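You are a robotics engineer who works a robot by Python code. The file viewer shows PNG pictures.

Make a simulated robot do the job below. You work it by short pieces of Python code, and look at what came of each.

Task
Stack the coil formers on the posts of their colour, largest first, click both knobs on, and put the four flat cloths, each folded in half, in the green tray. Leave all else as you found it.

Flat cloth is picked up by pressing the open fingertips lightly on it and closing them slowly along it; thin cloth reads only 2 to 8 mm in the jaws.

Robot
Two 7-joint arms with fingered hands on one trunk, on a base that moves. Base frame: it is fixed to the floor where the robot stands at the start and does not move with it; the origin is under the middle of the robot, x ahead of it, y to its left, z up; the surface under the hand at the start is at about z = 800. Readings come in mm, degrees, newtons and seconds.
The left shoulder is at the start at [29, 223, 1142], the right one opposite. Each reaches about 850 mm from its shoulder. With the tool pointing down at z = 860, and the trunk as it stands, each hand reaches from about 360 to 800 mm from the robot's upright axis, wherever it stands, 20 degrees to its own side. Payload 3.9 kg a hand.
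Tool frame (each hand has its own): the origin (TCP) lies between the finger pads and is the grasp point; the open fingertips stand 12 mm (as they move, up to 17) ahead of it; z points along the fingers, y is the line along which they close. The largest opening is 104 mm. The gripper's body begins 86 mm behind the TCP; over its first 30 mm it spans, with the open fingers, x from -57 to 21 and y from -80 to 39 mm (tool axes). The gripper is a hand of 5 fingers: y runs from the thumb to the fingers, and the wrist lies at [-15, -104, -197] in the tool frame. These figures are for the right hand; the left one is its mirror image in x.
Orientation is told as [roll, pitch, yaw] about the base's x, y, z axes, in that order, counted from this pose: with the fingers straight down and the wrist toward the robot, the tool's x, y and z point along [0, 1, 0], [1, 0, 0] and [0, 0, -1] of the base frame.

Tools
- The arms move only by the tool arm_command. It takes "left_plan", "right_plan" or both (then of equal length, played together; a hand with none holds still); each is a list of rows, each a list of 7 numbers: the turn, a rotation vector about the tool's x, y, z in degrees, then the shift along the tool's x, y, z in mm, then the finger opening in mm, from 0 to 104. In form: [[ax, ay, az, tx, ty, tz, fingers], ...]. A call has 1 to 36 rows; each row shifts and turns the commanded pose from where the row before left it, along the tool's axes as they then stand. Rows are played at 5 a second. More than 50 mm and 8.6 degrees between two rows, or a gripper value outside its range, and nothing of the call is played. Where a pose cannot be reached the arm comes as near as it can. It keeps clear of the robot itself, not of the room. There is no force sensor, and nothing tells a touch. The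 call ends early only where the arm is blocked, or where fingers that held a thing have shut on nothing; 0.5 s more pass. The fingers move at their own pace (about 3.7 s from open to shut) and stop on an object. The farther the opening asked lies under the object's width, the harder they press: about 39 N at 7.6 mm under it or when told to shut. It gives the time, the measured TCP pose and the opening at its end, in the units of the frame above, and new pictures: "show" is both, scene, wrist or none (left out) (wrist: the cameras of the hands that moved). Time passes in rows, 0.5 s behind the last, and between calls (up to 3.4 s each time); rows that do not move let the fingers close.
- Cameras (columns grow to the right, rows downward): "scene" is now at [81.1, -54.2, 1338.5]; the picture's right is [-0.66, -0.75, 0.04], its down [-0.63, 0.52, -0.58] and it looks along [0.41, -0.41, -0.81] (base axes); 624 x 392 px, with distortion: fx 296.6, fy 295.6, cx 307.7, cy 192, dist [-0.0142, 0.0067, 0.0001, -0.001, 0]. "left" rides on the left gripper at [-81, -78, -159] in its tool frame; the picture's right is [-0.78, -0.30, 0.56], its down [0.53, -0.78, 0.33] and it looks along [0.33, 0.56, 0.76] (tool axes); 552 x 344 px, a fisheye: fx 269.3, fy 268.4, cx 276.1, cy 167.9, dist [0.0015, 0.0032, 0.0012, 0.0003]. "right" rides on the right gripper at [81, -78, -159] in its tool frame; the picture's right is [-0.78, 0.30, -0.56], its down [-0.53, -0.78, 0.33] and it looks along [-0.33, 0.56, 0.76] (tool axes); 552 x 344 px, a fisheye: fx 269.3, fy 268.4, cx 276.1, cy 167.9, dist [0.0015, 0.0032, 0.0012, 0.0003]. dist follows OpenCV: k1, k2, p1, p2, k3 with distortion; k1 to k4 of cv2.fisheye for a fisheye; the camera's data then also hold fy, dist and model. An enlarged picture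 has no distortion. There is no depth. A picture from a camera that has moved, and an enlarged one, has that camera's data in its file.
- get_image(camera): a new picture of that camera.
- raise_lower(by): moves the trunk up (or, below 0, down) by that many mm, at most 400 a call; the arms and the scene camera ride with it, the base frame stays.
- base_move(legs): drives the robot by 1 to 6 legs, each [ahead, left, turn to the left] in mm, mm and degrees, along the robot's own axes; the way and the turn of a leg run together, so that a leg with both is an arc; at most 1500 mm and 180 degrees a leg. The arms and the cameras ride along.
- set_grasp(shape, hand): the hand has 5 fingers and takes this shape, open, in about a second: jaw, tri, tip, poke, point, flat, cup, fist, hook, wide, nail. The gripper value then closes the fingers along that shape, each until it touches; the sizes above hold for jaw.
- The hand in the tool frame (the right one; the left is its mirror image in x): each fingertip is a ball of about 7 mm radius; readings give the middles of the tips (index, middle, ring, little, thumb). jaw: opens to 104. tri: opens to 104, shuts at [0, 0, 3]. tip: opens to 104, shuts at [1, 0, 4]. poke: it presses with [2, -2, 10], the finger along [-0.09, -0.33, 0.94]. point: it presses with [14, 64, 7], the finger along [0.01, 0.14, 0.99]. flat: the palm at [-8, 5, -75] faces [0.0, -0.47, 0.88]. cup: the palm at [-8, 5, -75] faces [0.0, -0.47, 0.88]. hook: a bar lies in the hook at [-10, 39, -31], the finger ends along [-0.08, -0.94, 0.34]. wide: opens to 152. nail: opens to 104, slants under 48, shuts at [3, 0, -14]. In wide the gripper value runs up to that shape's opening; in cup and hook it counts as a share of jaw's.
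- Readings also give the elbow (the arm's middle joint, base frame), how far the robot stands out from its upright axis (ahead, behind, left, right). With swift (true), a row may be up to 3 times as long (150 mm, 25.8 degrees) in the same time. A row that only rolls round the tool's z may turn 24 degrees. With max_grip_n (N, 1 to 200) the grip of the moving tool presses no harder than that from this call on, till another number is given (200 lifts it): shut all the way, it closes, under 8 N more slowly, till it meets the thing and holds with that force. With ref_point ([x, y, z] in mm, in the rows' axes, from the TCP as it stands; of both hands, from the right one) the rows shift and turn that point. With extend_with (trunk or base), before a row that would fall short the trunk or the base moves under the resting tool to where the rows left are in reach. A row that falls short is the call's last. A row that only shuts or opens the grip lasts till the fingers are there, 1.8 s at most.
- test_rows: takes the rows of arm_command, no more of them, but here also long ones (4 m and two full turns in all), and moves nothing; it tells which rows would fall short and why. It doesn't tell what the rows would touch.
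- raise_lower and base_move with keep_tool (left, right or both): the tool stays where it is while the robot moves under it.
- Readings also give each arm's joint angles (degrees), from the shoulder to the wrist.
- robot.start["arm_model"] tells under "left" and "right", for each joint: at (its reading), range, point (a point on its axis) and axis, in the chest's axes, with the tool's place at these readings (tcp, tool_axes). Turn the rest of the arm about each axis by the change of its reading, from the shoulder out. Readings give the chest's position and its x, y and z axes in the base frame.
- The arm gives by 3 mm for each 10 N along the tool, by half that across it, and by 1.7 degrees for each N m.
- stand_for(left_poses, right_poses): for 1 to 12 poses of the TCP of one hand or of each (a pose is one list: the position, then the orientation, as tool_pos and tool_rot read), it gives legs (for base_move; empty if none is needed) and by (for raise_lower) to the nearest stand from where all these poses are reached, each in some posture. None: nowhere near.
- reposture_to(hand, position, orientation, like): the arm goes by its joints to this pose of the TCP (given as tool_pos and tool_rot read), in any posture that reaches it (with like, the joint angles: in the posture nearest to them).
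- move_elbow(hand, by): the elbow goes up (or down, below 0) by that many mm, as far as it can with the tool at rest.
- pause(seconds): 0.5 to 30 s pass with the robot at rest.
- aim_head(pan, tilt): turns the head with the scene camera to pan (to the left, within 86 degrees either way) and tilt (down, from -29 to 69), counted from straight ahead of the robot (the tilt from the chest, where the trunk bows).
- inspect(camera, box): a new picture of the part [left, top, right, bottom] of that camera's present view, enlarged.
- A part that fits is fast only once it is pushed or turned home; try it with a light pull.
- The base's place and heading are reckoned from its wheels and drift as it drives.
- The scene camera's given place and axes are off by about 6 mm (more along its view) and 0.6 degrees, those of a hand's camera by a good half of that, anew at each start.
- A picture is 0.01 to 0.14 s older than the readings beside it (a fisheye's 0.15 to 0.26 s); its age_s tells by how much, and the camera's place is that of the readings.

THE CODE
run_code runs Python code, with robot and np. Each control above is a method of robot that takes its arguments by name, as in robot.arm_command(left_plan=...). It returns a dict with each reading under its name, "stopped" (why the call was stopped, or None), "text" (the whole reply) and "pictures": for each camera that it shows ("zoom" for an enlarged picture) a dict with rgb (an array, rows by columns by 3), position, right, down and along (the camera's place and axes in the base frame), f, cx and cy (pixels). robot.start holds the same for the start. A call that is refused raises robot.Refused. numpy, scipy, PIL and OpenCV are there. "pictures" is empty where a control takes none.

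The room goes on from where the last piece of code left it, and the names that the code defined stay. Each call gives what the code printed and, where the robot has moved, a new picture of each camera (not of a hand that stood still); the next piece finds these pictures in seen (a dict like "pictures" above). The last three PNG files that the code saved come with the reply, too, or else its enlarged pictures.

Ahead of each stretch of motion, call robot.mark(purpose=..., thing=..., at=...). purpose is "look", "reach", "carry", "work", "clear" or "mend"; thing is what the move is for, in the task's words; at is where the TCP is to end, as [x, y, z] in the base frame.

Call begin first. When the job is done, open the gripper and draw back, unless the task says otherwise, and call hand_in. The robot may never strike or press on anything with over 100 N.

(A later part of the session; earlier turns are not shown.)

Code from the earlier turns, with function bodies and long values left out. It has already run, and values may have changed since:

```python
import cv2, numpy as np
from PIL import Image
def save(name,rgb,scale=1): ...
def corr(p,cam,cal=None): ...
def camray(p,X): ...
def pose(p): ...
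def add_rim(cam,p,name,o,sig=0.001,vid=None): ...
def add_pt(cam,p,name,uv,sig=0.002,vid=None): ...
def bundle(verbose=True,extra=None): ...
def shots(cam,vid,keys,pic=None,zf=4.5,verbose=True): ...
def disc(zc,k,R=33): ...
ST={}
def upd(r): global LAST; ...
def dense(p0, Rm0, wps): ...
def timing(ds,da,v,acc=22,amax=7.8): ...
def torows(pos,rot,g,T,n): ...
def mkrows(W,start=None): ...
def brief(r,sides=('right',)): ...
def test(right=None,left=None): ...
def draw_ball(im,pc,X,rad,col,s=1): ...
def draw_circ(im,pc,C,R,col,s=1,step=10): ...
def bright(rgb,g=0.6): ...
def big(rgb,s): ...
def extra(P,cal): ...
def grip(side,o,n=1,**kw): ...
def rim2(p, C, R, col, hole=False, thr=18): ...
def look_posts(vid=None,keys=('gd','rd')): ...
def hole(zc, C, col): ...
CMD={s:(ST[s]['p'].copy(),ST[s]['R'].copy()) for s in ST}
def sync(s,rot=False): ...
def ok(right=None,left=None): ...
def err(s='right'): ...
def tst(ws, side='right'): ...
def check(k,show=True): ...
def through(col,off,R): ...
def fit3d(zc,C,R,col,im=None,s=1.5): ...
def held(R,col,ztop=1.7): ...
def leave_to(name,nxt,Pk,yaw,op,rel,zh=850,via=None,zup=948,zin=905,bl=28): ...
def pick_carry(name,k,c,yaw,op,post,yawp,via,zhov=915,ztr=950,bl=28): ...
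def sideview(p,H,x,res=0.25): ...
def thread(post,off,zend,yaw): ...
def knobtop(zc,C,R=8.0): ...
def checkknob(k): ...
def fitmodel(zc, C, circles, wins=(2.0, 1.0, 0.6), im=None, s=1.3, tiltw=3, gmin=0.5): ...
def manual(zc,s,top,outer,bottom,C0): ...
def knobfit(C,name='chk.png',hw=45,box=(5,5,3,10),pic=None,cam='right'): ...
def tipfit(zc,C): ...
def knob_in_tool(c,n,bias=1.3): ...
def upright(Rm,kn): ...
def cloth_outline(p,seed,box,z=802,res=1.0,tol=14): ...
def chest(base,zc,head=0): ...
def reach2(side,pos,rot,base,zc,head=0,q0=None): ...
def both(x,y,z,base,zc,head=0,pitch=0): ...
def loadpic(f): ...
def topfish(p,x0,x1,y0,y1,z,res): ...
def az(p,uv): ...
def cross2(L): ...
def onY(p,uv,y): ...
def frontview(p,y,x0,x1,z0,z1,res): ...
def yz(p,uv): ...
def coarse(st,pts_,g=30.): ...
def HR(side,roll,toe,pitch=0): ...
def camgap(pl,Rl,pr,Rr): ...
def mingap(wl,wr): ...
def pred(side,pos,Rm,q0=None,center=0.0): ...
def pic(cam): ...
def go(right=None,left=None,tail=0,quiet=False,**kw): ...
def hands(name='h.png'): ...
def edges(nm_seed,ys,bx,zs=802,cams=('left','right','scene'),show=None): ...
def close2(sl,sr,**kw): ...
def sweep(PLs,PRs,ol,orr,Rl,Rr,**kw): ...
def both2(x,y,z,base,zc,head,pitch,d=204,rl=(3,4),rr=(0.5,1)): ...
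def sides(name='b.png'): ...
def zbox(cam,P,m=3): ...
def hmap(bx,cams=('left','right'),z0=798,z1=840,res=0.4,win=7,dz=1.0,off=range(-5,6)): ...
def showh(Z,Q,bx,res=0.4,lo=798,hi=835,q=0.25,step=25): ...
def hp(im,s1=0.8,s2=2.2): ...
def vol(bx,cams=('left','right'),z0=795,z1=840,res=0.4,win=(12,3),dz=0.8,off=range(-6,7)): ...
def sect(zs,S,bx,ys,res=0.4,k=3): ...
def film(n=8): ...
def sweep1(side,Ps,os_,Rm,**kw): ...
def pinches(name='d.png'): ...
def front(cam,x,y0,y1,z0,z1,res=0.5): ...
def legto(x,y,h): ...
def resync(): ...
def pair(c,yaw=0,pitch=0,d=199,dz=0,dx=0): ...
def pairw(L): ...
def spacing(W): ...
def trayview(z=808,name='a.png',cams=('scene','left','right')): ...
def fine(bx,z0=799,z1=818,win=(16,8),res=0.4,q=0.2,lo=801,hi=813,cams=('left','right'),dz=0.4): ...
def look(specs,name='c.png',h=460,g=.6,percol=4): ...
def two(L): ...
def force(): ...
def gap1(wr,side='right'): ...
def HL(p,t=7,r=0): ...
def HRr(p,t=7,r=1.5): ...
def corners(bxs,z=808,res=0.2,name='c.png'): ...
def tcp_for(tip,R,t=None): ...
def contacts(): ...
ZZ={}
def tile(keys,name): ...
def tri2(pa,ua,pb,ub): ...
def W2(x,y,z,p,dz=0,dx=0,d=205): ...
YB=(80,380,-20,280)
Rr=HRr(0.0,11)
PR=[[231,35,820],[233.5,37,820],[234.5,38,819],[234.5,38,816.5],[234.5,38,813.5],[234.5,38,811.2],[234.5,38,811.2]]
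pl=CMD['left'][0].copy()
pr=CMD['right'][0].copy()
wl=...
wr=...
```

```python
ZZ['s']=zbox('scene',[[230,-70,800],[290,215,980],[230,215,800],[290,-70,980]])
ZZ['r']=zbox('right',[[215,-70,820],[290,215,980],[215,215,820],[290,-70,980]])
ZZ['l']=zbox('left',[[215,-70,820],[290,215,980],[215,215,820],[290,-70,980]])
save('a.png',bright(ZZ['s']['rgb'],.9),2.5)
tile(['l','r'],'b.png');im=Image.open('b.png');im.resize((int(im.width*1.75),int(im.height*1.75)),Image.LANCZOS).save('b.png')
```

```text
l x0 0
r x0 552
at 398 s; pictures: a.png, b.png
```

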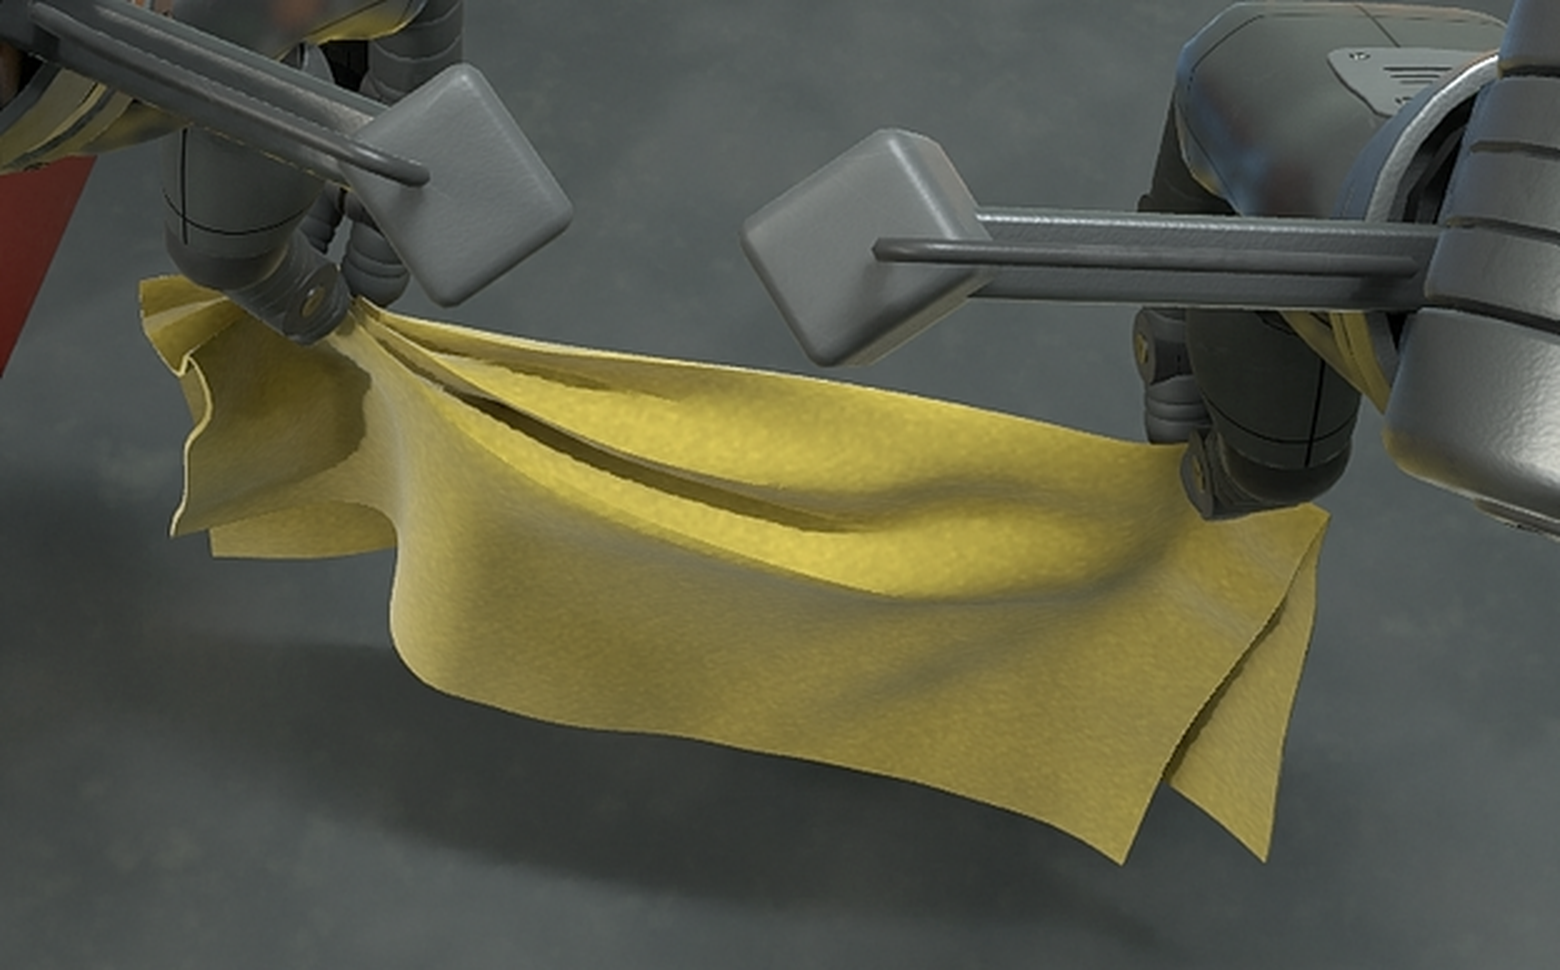

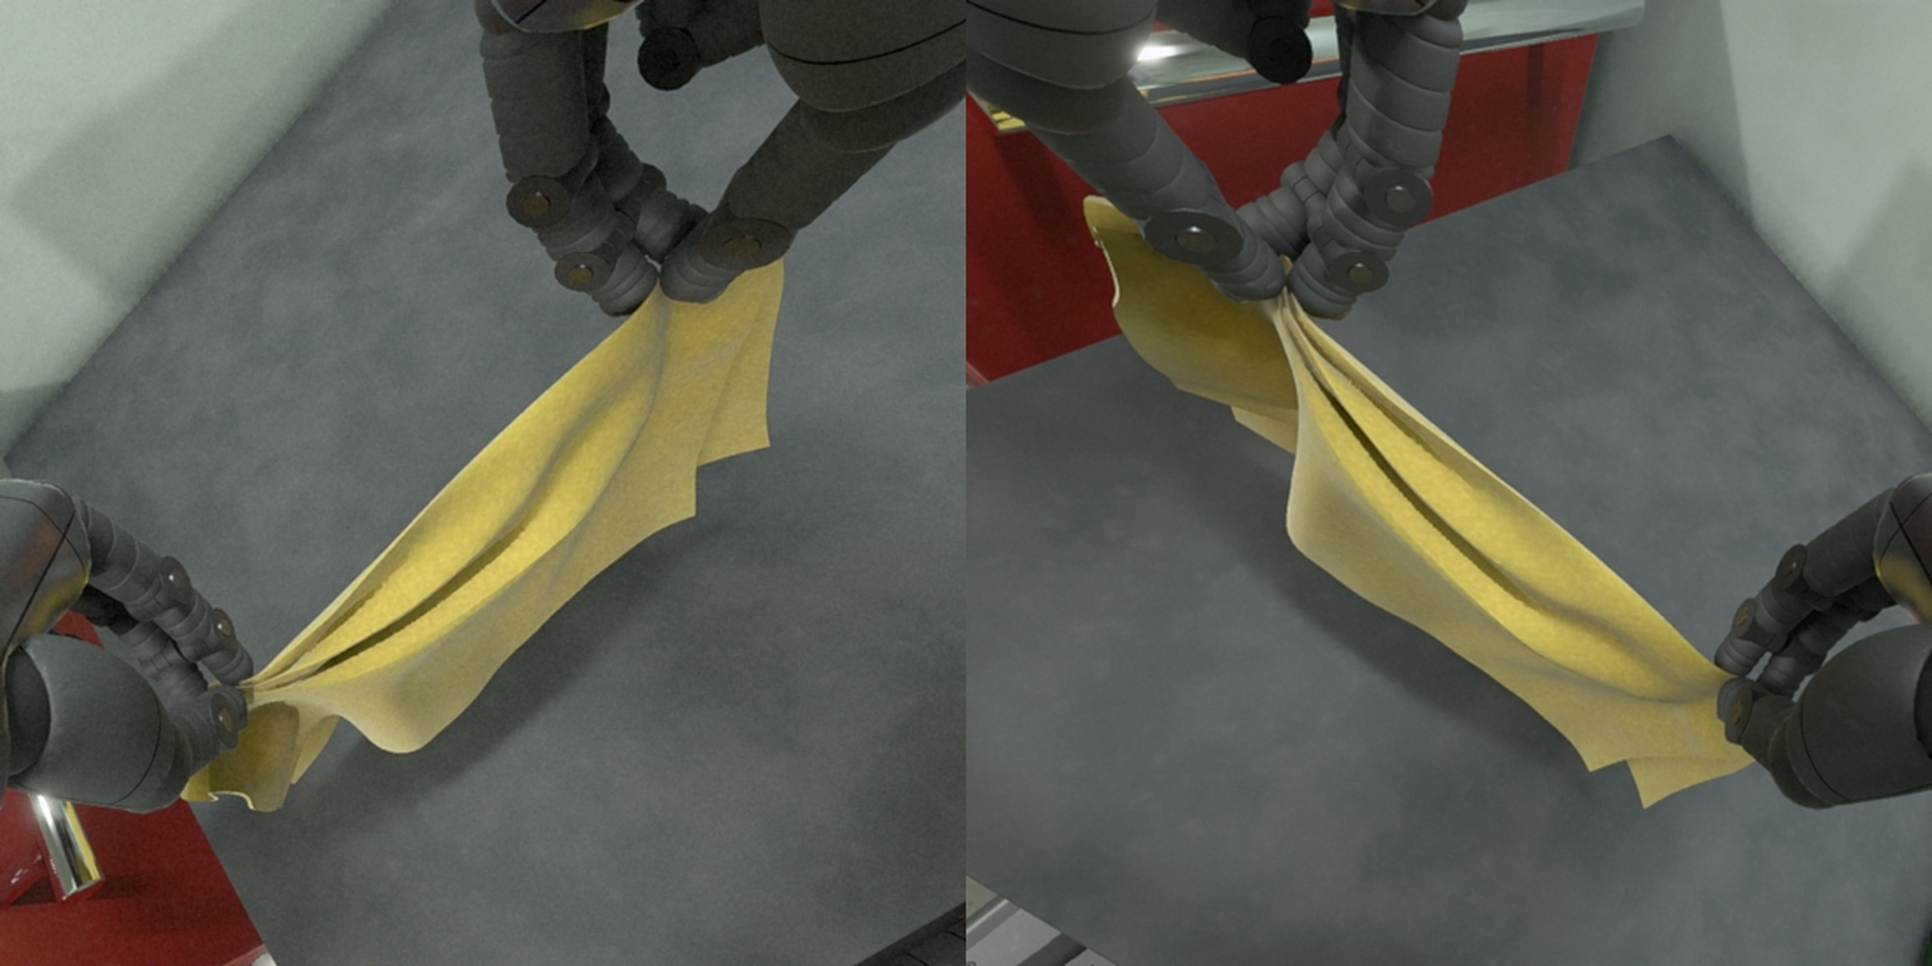

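```python
S_=lambda u:np.array(u)/2.5;L_=lambda u:np.array(u)/1.75;R_=lambda u:(np.array(u)-[966,0])/1.75
print('near right',tri2(ZZ['s'],S_((1122,864)),ZZ['l'],L_((695,516))),tri2(ZZ['r'],R_((1590,770)),ZZ['l'],L_((695,516))))
print('far right',tri2(ZZ['s'],S_((1266,861)),ZZ['l'],L_((769,446))),tri2(ZZ['r'],R_((1645,807)),ZZ['l'],L_((769,446))))
print('near left',tri2(ZZ['s'],S_((171,538)),ZZ['r'],R_((1175,387))))
print('far left',tri2(ZZ['s'],S_((212,556)),ZZ['r'],R_((1235,420))))
print('crease right',tri2(ZZ['s'],S_((1329,516)),ZZ['l'],L_((783,262))))
print('crease left',tri2(ZZ['s'],S_((140,281)),ZZ['r'],R_((1086,198))))
print('near bulge',tri2(ZZ['s'],S_((425,684)),ZZ['r'],R_((1300,552))))
```

```text
near right (array([228.8, -25.3, 823.7]), np.float64(1.4075439800477498)) (array([229. , -23.9, 826.3]), np.float64(2.365383352703291))
far right (array([228.2, -54.3, 844.6]), np.float64(1.0252601053048407)) (array([228.5, -52.9, 846.9]), np.float64(2.2097811106089127))
near left (array([233.3, 191.2, 878. ]), np.float64(2.6885652995739533))
far left (array([245. , 189.8, 847. ]), np.float64(2.2917059157292297))
crease right (array([248.3, -45.6, 951.7]), np.float64(11.15555318281227))
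crease left (array([240.3, 186.7, 965.1]), np.float64(7.8269464941673625))
near bulge (array([221.2, 130.5, 855.3]), np.float64(1.1492421077241293))
at 398 s; pictures: none, as the robot has not moved
```

```python
def W3(x,y,z,p,dz=0,dx=0,d=180.5,t=12):
    return (np.array([x-dx/2,y+d/2,z-dz/2],float),HL(p,t)),(np.array([x+dx/2,y-d/2,z+dz/2],float),HRr(p,t))
robot.mark(purpose='mend',thing='yellow cloth',at=[310,130,826])
L=[(*W3(470,45,966,-9,6),0,26,35),(*W3(440,40,932,-9,10),0,16,15),(*W3(375,40,884,-7,8),0,15,20),(*W3(312,40,832,-2,3),0,13,0),(*W3(313,40,826,0,2),0,5,0)]
W=two(L);print(mingap(W['left'],W['right']),len(mkrows(W,CMD)['left_plan']))
if ok(**W): r=go(**W,max_grip_n=13)
YB=(270,490,-100,190)
edges(None,None,YB);pinches()
```

```text
54.11140736315563 24
right err [ 0.  -0.5 -0.4] left err [ 0.1 -0.8  0.5] rows 24 t 403.5 stopped: None
  right [313.0, -50.7, 826.6] [1.3, -0.3, 11.9] open 5.2 q [43.5, 28.7, -80.9, 104.7, 13.2, -69.0, 69.5] elbow [112.0, -376.0, 1057.0] 
   tips [[7.6, 7.4, 3.2], [-9.8, 4.7, 1.9], [-25.1, -5.1, -64.8], [-37.1, -5.8, -69.6], [2.0, -4.9, 1.5]]
  left [313.1, 129.5, 825.5] [-0.1, -0.3, -12.0] open 1.7 q [64.3, 44.6, -107.4, 110.9, 16.0, -55.9, 86.3] elbow [135.0, 426.0, 1158.0] 
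   tips [[-8.2, 5.9, 3.4], [8.1, 3.8, 3.3], [25.1, -3.7, -65.6], [37.3, -6.4, -69.6], [0.0, -6.1, 0.8]]
  !! ["left joints allow a turn about the tool's z of: [50.0, -120.0]", "right joints allow a turn about the tool's z of: [120.0, -60.0]"]
at 404 s; pictures: scene, right, left, a.png, d.png
```

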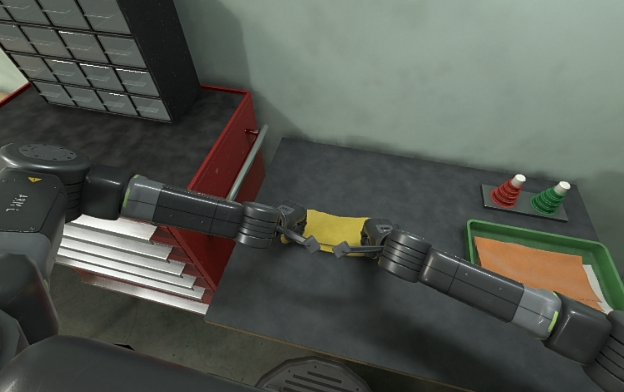

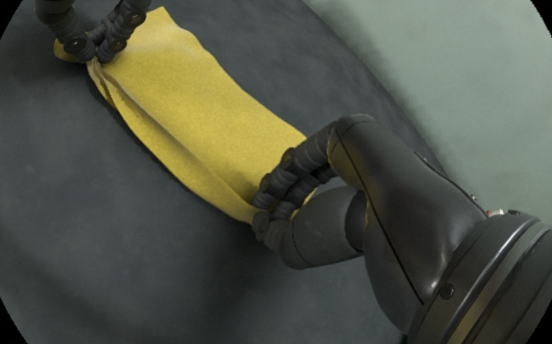

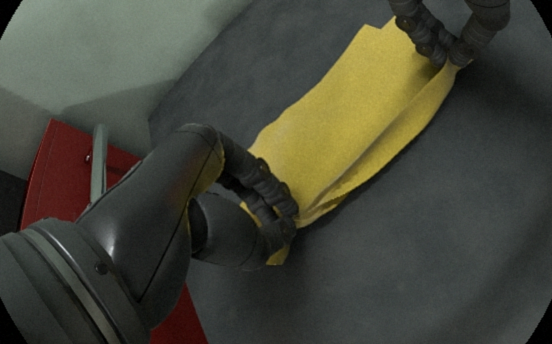

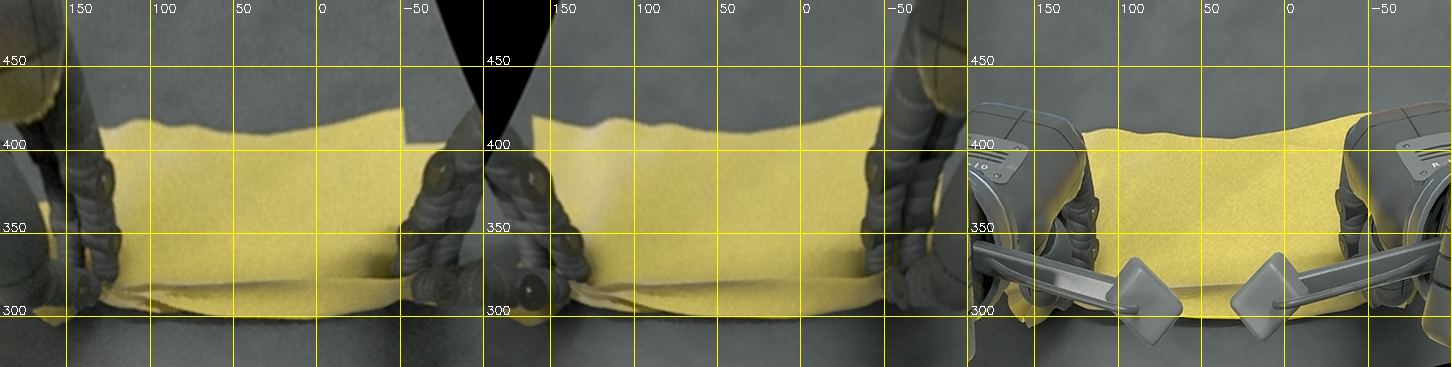

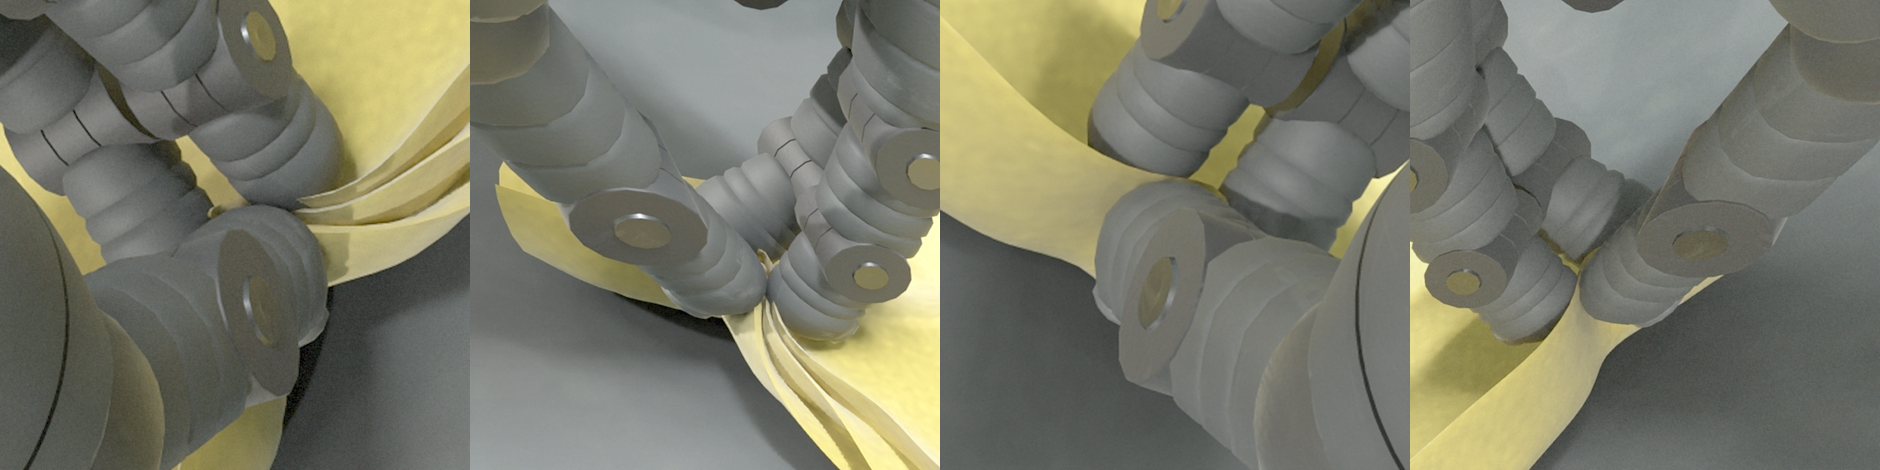

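```python
pl=CMD['left'][0].copy();Rl=CMD['left'][1]
r=sweep1('left',[pl+[-2,0,0],pl+[-4,0.5,0],pl+[-6,1,0],pl+[-8,1.5,0],pl+[-8,1.5,0]],[8,14,20,26,26],Rl,max_grip_n=13)
look([('right',[308,128,815],30),('left',[308,128,815],34),('scene',[308,128,815],40)],h=640,percol=3,g=.85)
edges(None,None,YB)
```

```text
t 405.0 stopped: None
  left [304.9, 131.4, 825.2] [-0.1, -0.3, -12.0] open 23.7 q [63.6, 45.4, -107.4, 112.4, 14.8, -56.6, 86.8] elbow [131.0, 430.0, 1157.0] 
   tips [[-9.1, 19.5, 4.0], [7.8, 20.2, 4.1], [25.1, -6.9, -56.0], [36.8, -7.4, -61.7], [0.3, -22.0, 3.5]]
  !! ["left joints allow a turn about the tool's z of: [50.0, -120.0]"]
err [-0.1 -0.3  0.2]
at 405 s; pictures: scene, left, c.png, a.png
```

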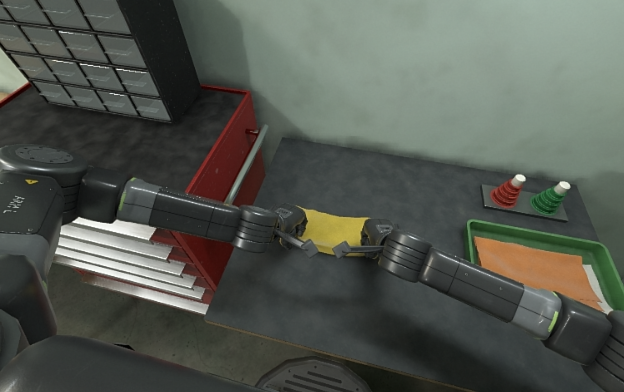

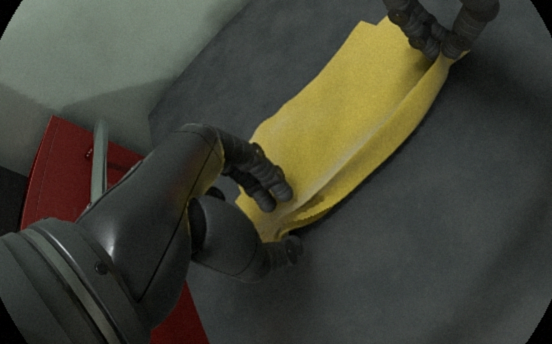

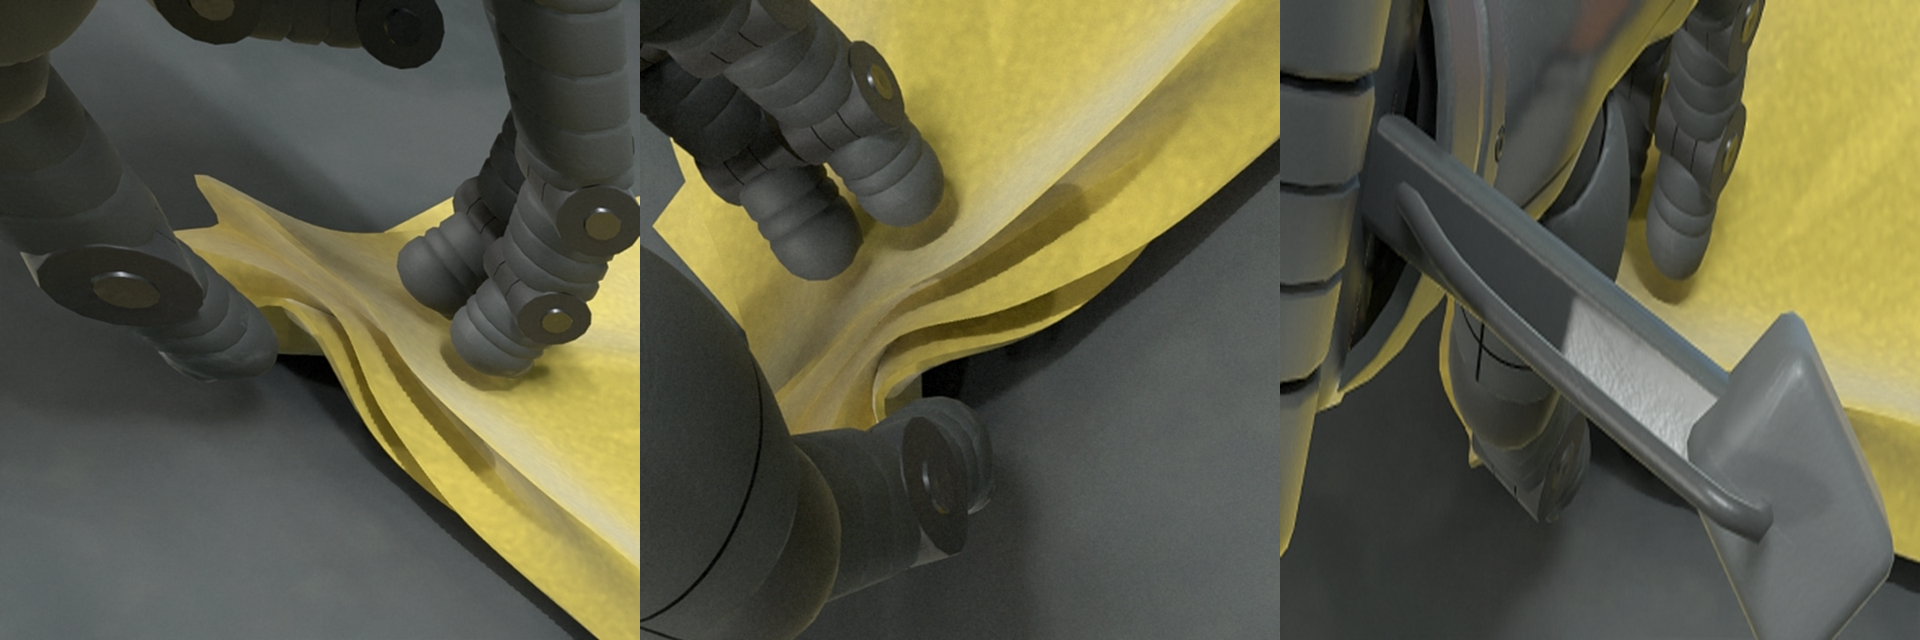

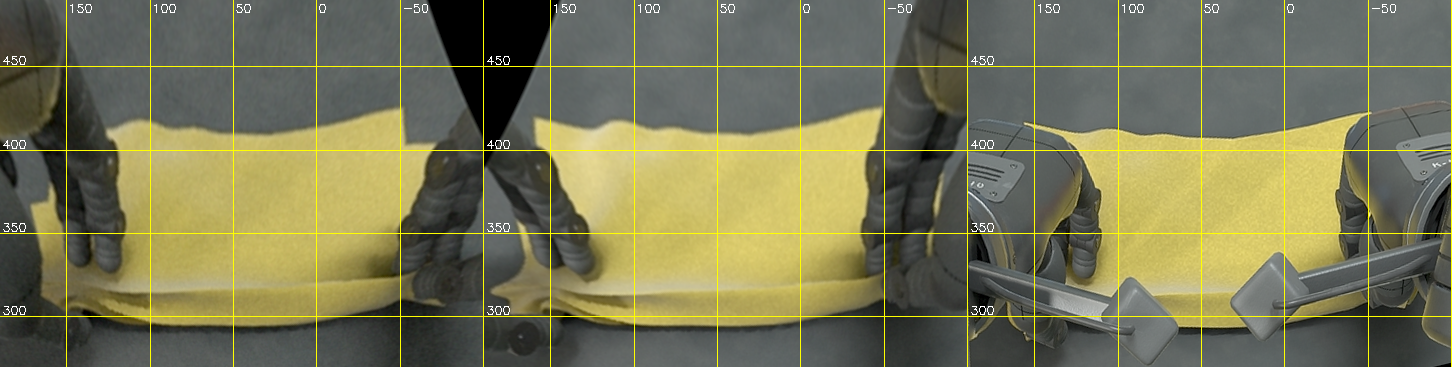

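```python
bx=(280,345,60,175)
zs,S,o=vol(bx,('left','right'),797,835,res=0.25,win=(8,2.5),dz=0.5);print(o)
ims=sect(zs,S,bx,[155,142,130,120,110,100,88,72],res=0.25,k=3.6)
save('a.png',np.vstack([np.hstack(ims[i:i+4]) for i in range(0,8,4)]))
C=[[285,85,800],[330,165,828],[285,165,800],[330,85,828]]
ZZ['l']=zbox('left',C);ZZ['r']=zbox('right',C)
tile(['l','r'],'b.png');im=Image.open('b.png');im.resize((int(im.width*1.75),int(im.height*1.75)),Image.LANCZOS).save('b.png')
```

```text
3
l x0 0
r x0 552
at 405 s; pictures: a.png, b.png
```

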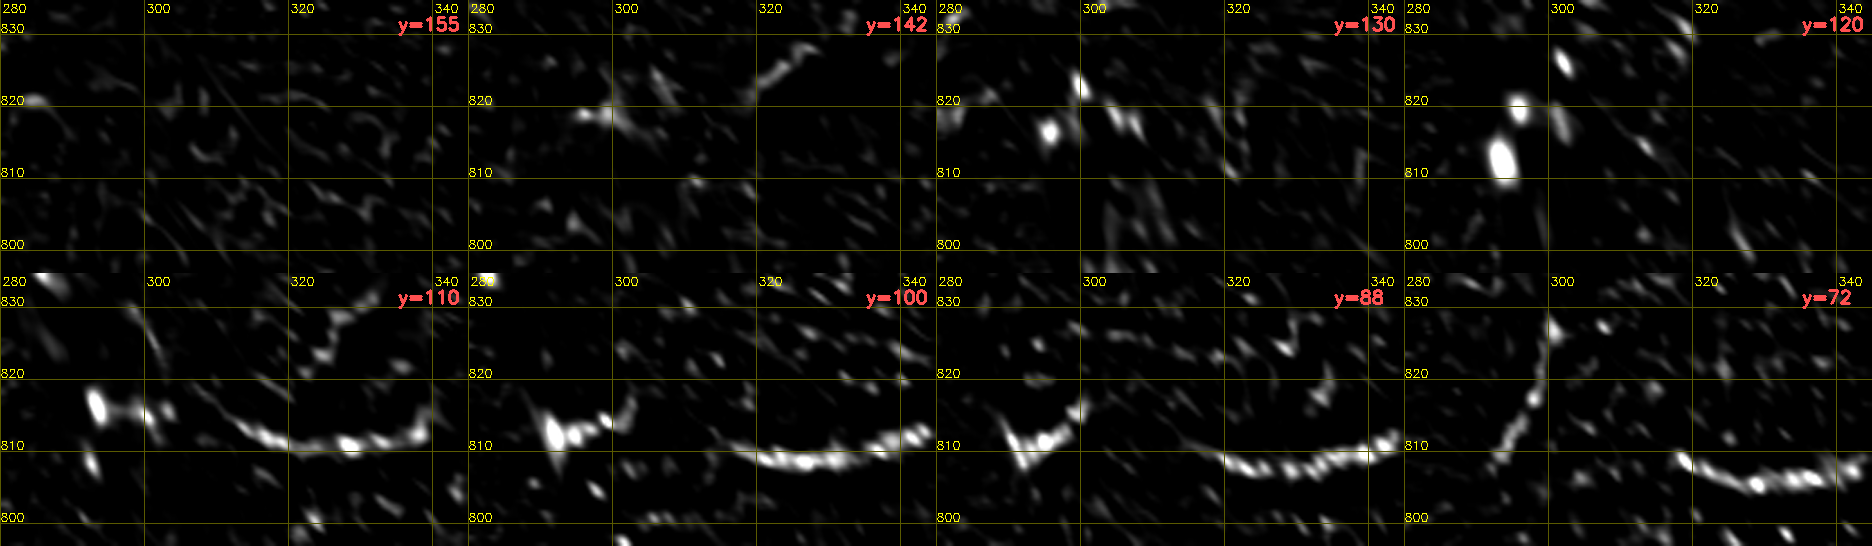

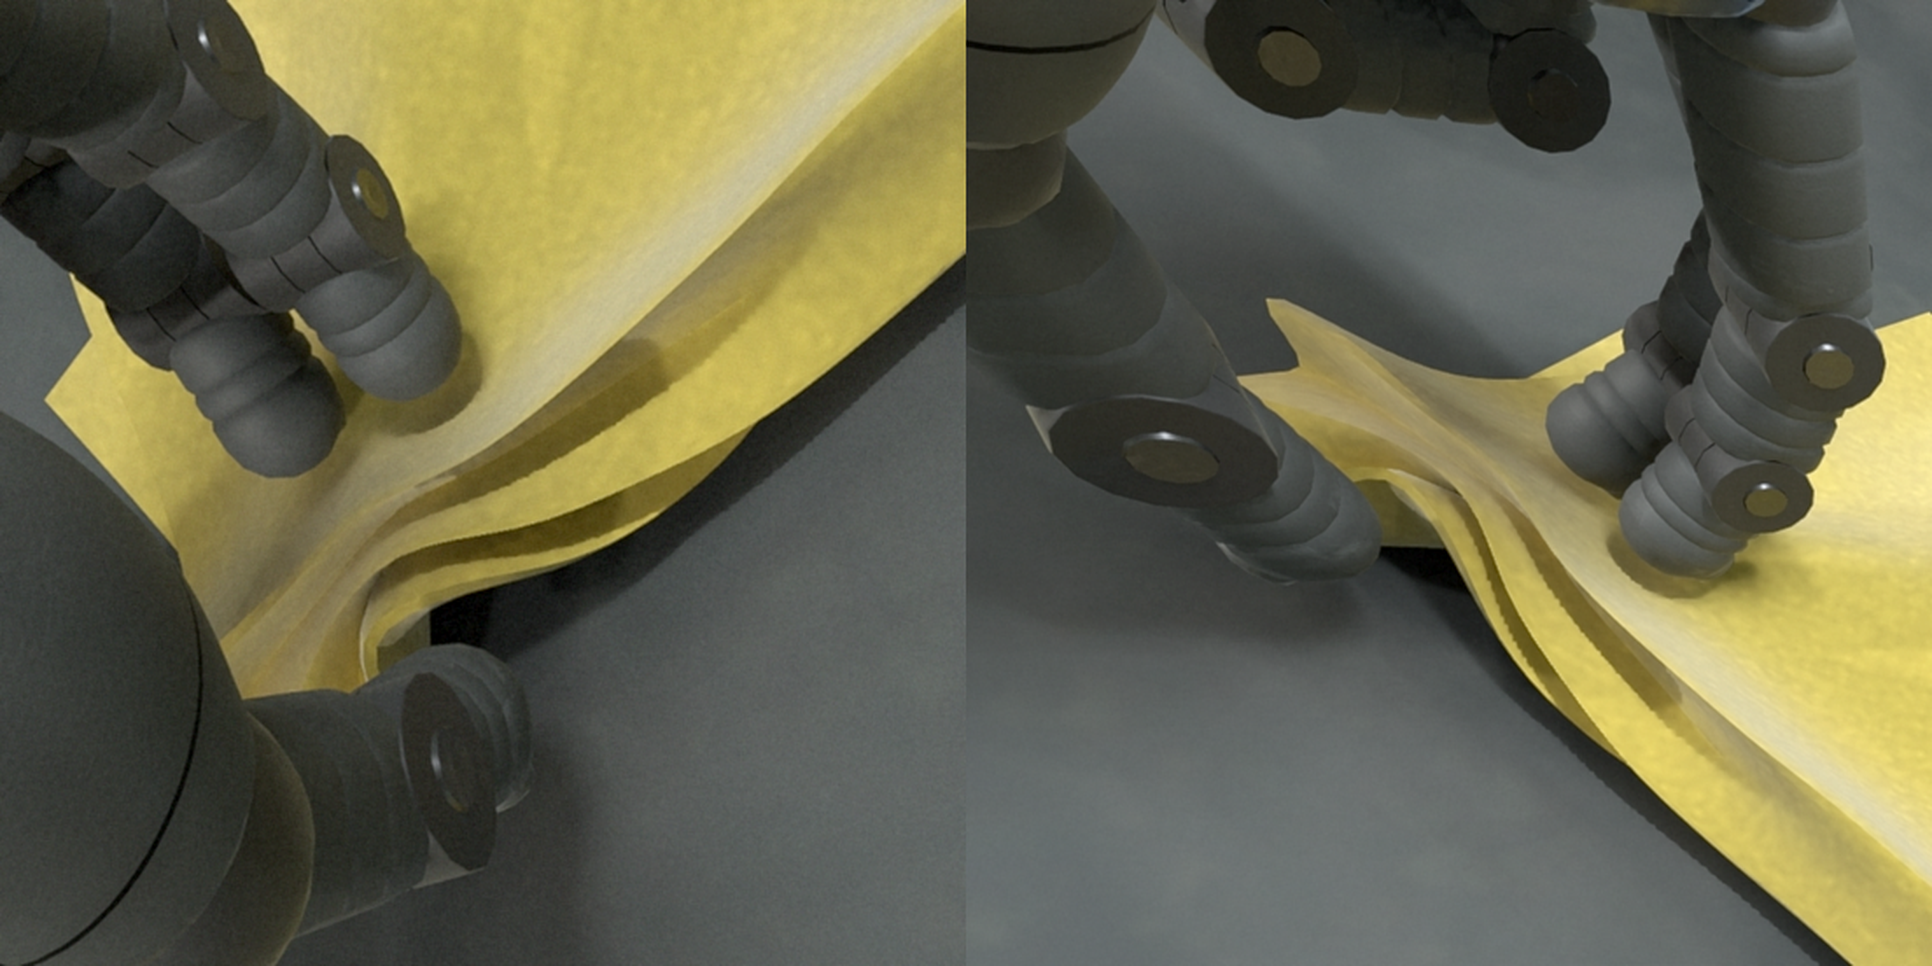

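```python
robot.mark(purpose='mend',thing='yellow cloth',at=[303,110,824])
Rl=HL(0,16,3.5)
PL=[[304,124,827],[303,115,826.5],[303,110,824.6],[303,110,824.3],[303,110,824.3],[303,110,824.3]]
Rs=[HL(0,13.5,1.3),HL(0,15,2.6),Rl,Rl,Rl,Rl]
print([round(camgap(np.array(p),R,*CMD['right'])) for p,R in zip(PL,Rs)])
r=sweep1('left',PL,[26,26,26,26,0,0],Rs,max_grip_n=13)
look([('right',[303,110,818],26),('left',[303,110,818],30),('scene',[303,115,815],40)],h=640,percol=3,g=.85)
```

```text
[55, 53, 53, 53, 53, 53]
t 408.1 stopped: None
  left [302.8, 110.0, 824.5] [-3.5, -1.1, -16.1] open 0.0 q [62.8, 44.8, -106.8, 111.5, 14.2, -51.3, 85.6] elbow [132.0, 427.0, 1153.0] 
   tips [[-10.4, 2.7, 3.8], [9.6, -2.1, 2.4], [24.5, -7.0, -62.1], [36.3, -8.7, -67.3], [-1.9, -0.9, 1.6]]
  !! ["left joints allow a turn about the tool's z of: [60.0, -120.0]"]
err [-0.2  0.   0.2]
at 409 s; pictures: scene, left, c.png
```

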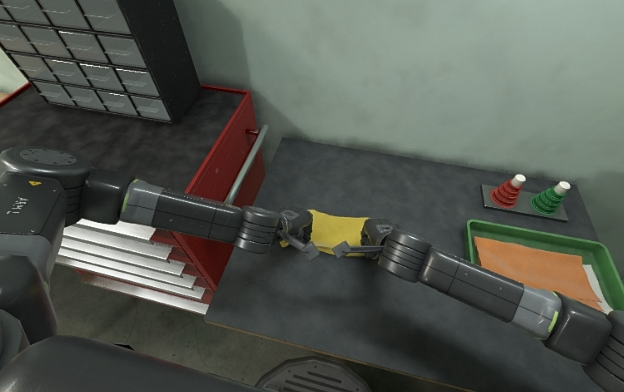

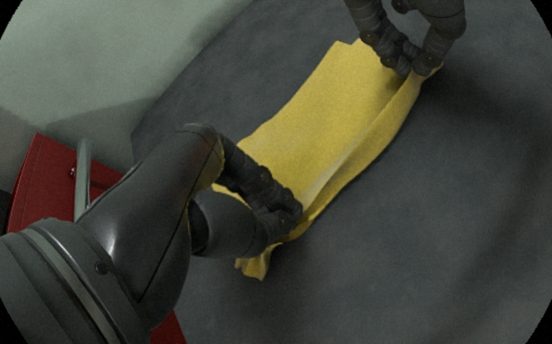

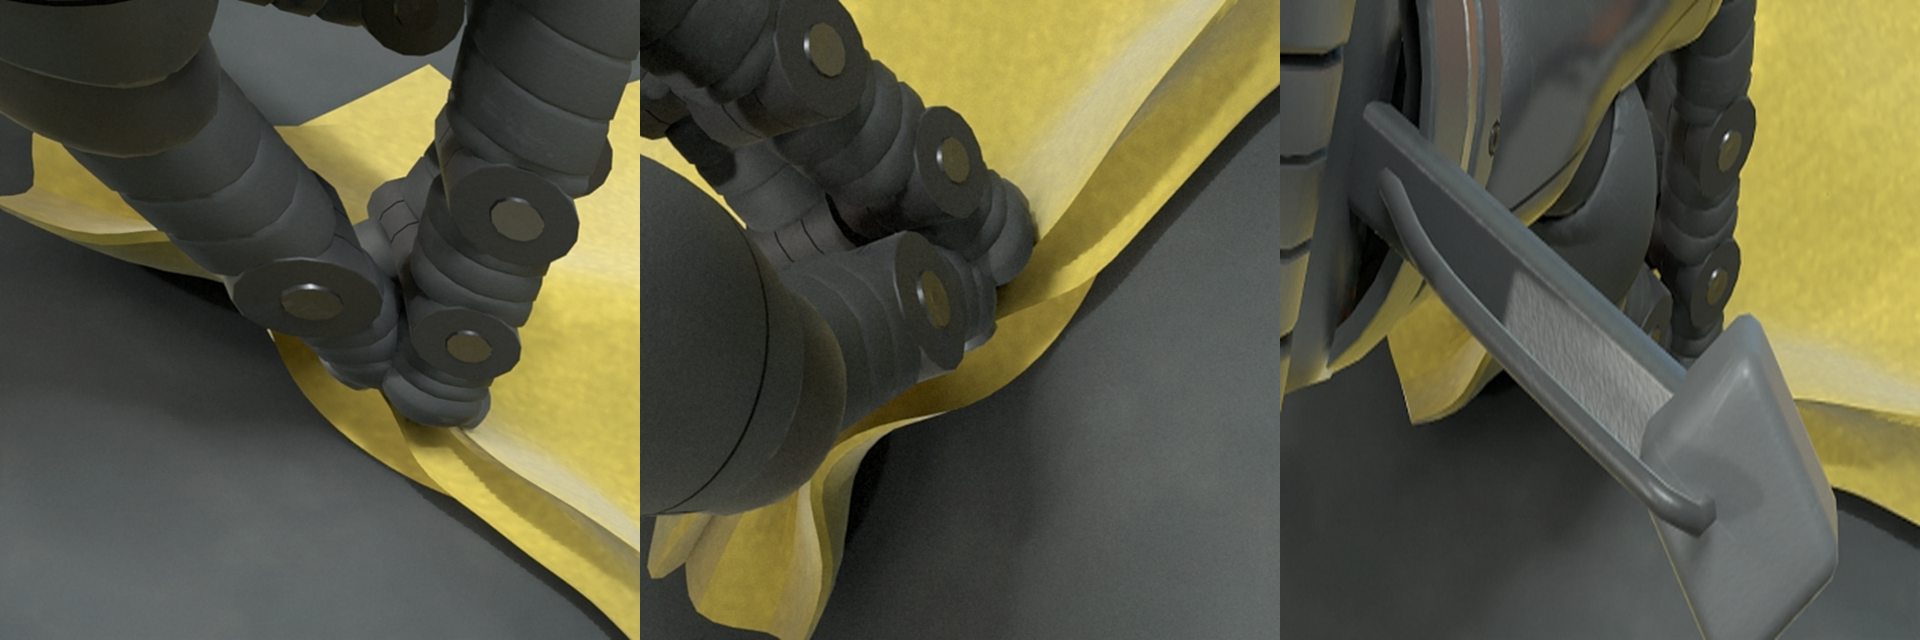

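```python
PL=[[304,110,826],[305,110,828],[306,110,830],[306,110,830]]
r=sweep1('left',PL,[12,20,20,20],Rl,max_grip_n=13)
print(ST['left']['p']+ST['left']['tips'][[0,1,4]]@ST['left']['R'].T)
look([('right',[303,110,818],26),('left',[303,110,818],30)],h=640,percol=2,g=.85)
bx=(280,345,60,175)
zs,S,o=vol(bx,('left','right'),797,835,res=0.25,win=(8,2.5),dz=0.5);print(o)
ims=sect(zs,S,bx,[140,125,115,107,100,92,84,72],res=0.25,k=3.6)
save('a.png',np.vstack([np.hstack(ims[i:i+4]) for i in range(0,8,4)]))
```

```text
t 409.7 stopped: None
  left [305.9, 110.1, 830.4] [-3.5, -1.1, -16.1] open 20.6 q [64.7, 44.8, -108.0, 111.9, 15.2, -51.2, 86.0] elbow [136.0, 427.0, 1160.0] 
   tips [[-7.9, 16.0, 4.1], [9.1, 16.7, 3.7], [25.1, -7.1, -56.3], [36.4, -8.6, -62.7], [0.9, -18.2, 3.7]]
  !! ["left joints allow a turn about the tool's z of: [60.0, -120.0]"]
err [-0.1  0.1  0.4]
[[319.1  97.8 827.1]
 [324.5 114.  826.5]
 [288.7 115.8 826.3]]
4
at 410 s; pictures: scene, left, c.png, a.png
```

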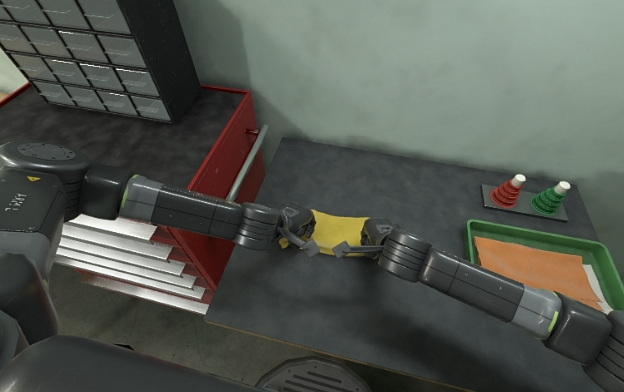

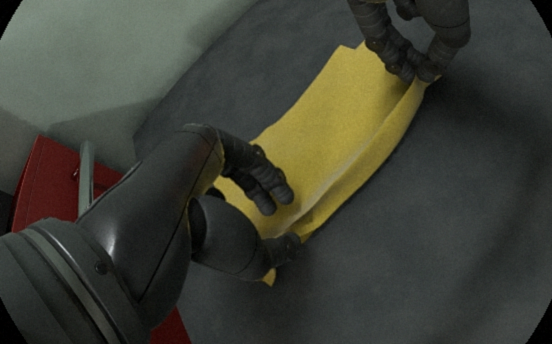

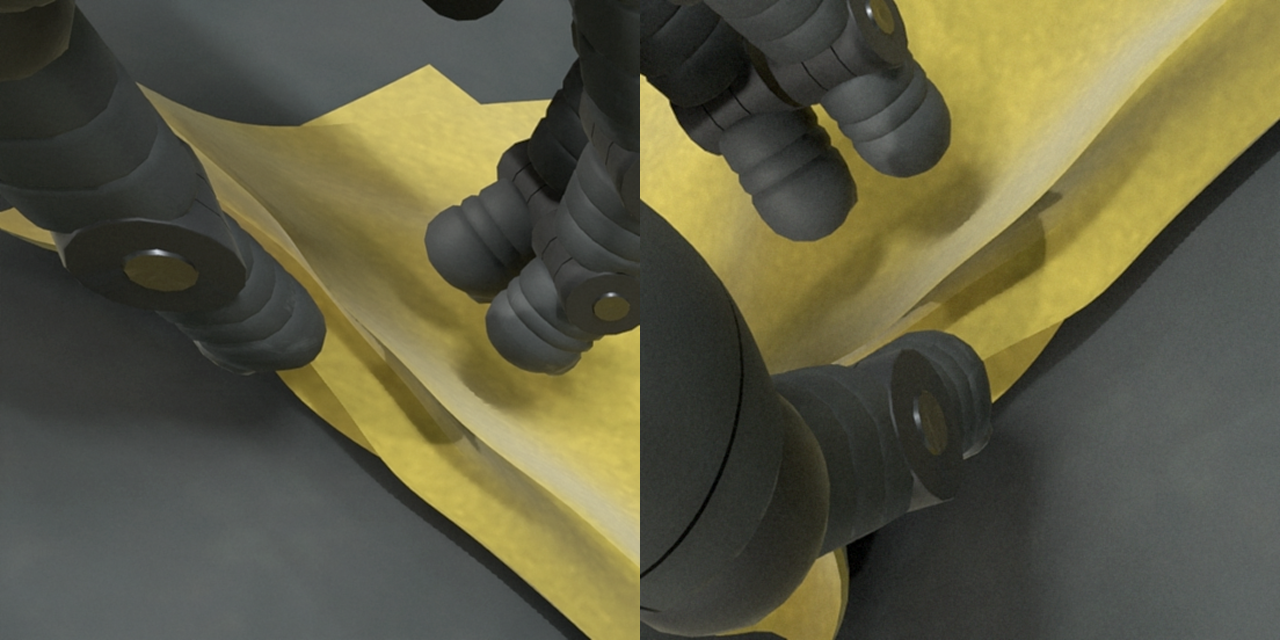

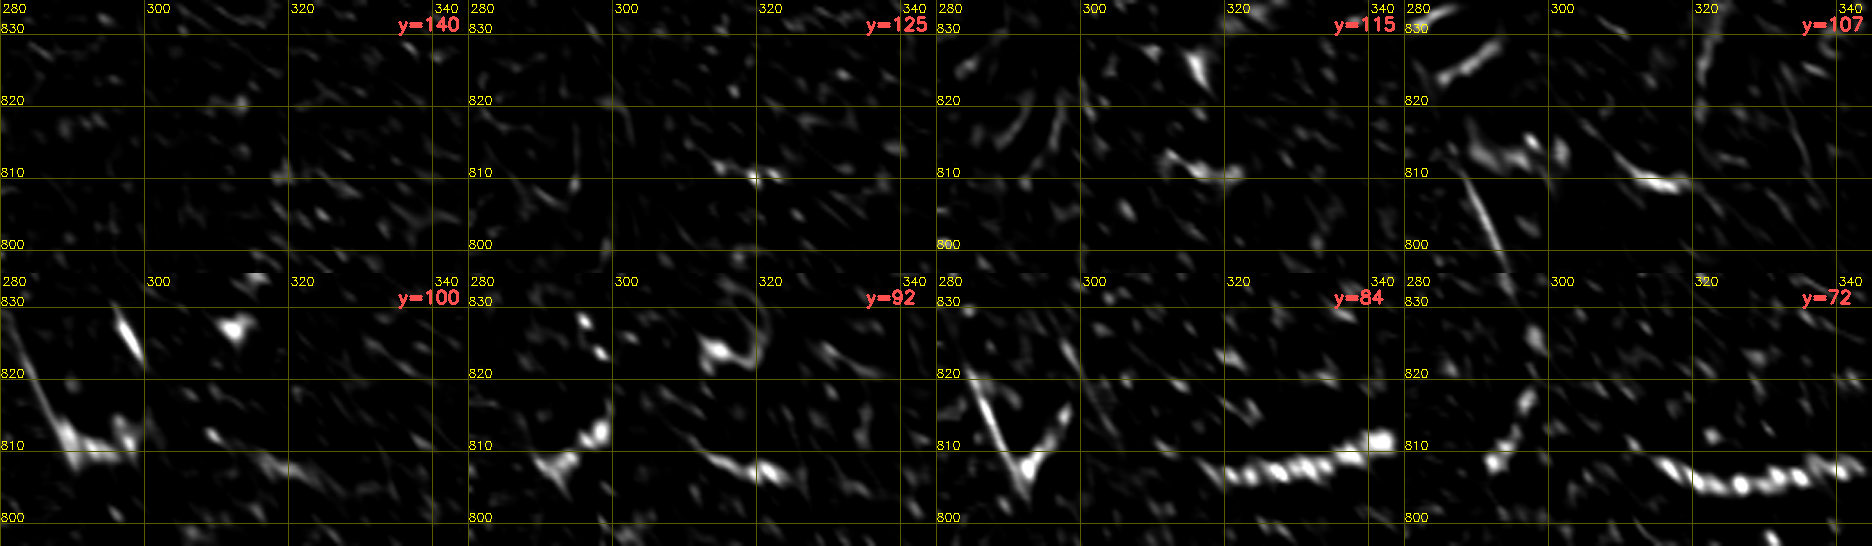

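```python
PL=[[306.5,109,826],[306.5,109,822],[306.5,109,819.5],[306.5,109,819.3],[306.5,109,819.3],[306.5,109,819.3]]
r=sweep1('left',PL,[20,20,20,20,0,0],Rl,max_grip_n=13)
print(ST['left']['p']+ST['left']['tips'][[0,1,4]]@ST['left']['R'].T)
look([('right',[305,110,815],24),('left',[305,110,815],28)],h=800,percol=2,g=.85)
```

```text
t 413.0 stopped: None
  left [306.8, 108.3, 820.2] [-3.5, -1.1, -16.1] open 0.0 q [63.3, 43.9, -107.8, 110.2, 14.0, -50.5, 86.4] elbow [136.0, 424.0, 1153.0] 
   tips [[-7.5, 2.9, 3.4], [6.6, 4.1, 4.9], [25.1, -6.0, -62.7], [36.0, -6.9, -68.5], [-0.3, -7.8, 5.3]]
  !! ["left joints allow a turn about the tool's z of: [60.0, -120.0]"]
err [ 0.3 -0.7  0.9]
[[307.5 100.1 817.3]
 [312.6 113.2 815. ]
 [299.2 109.8 814.8]]
at 413 s; pictures: scene, left, c.png
```

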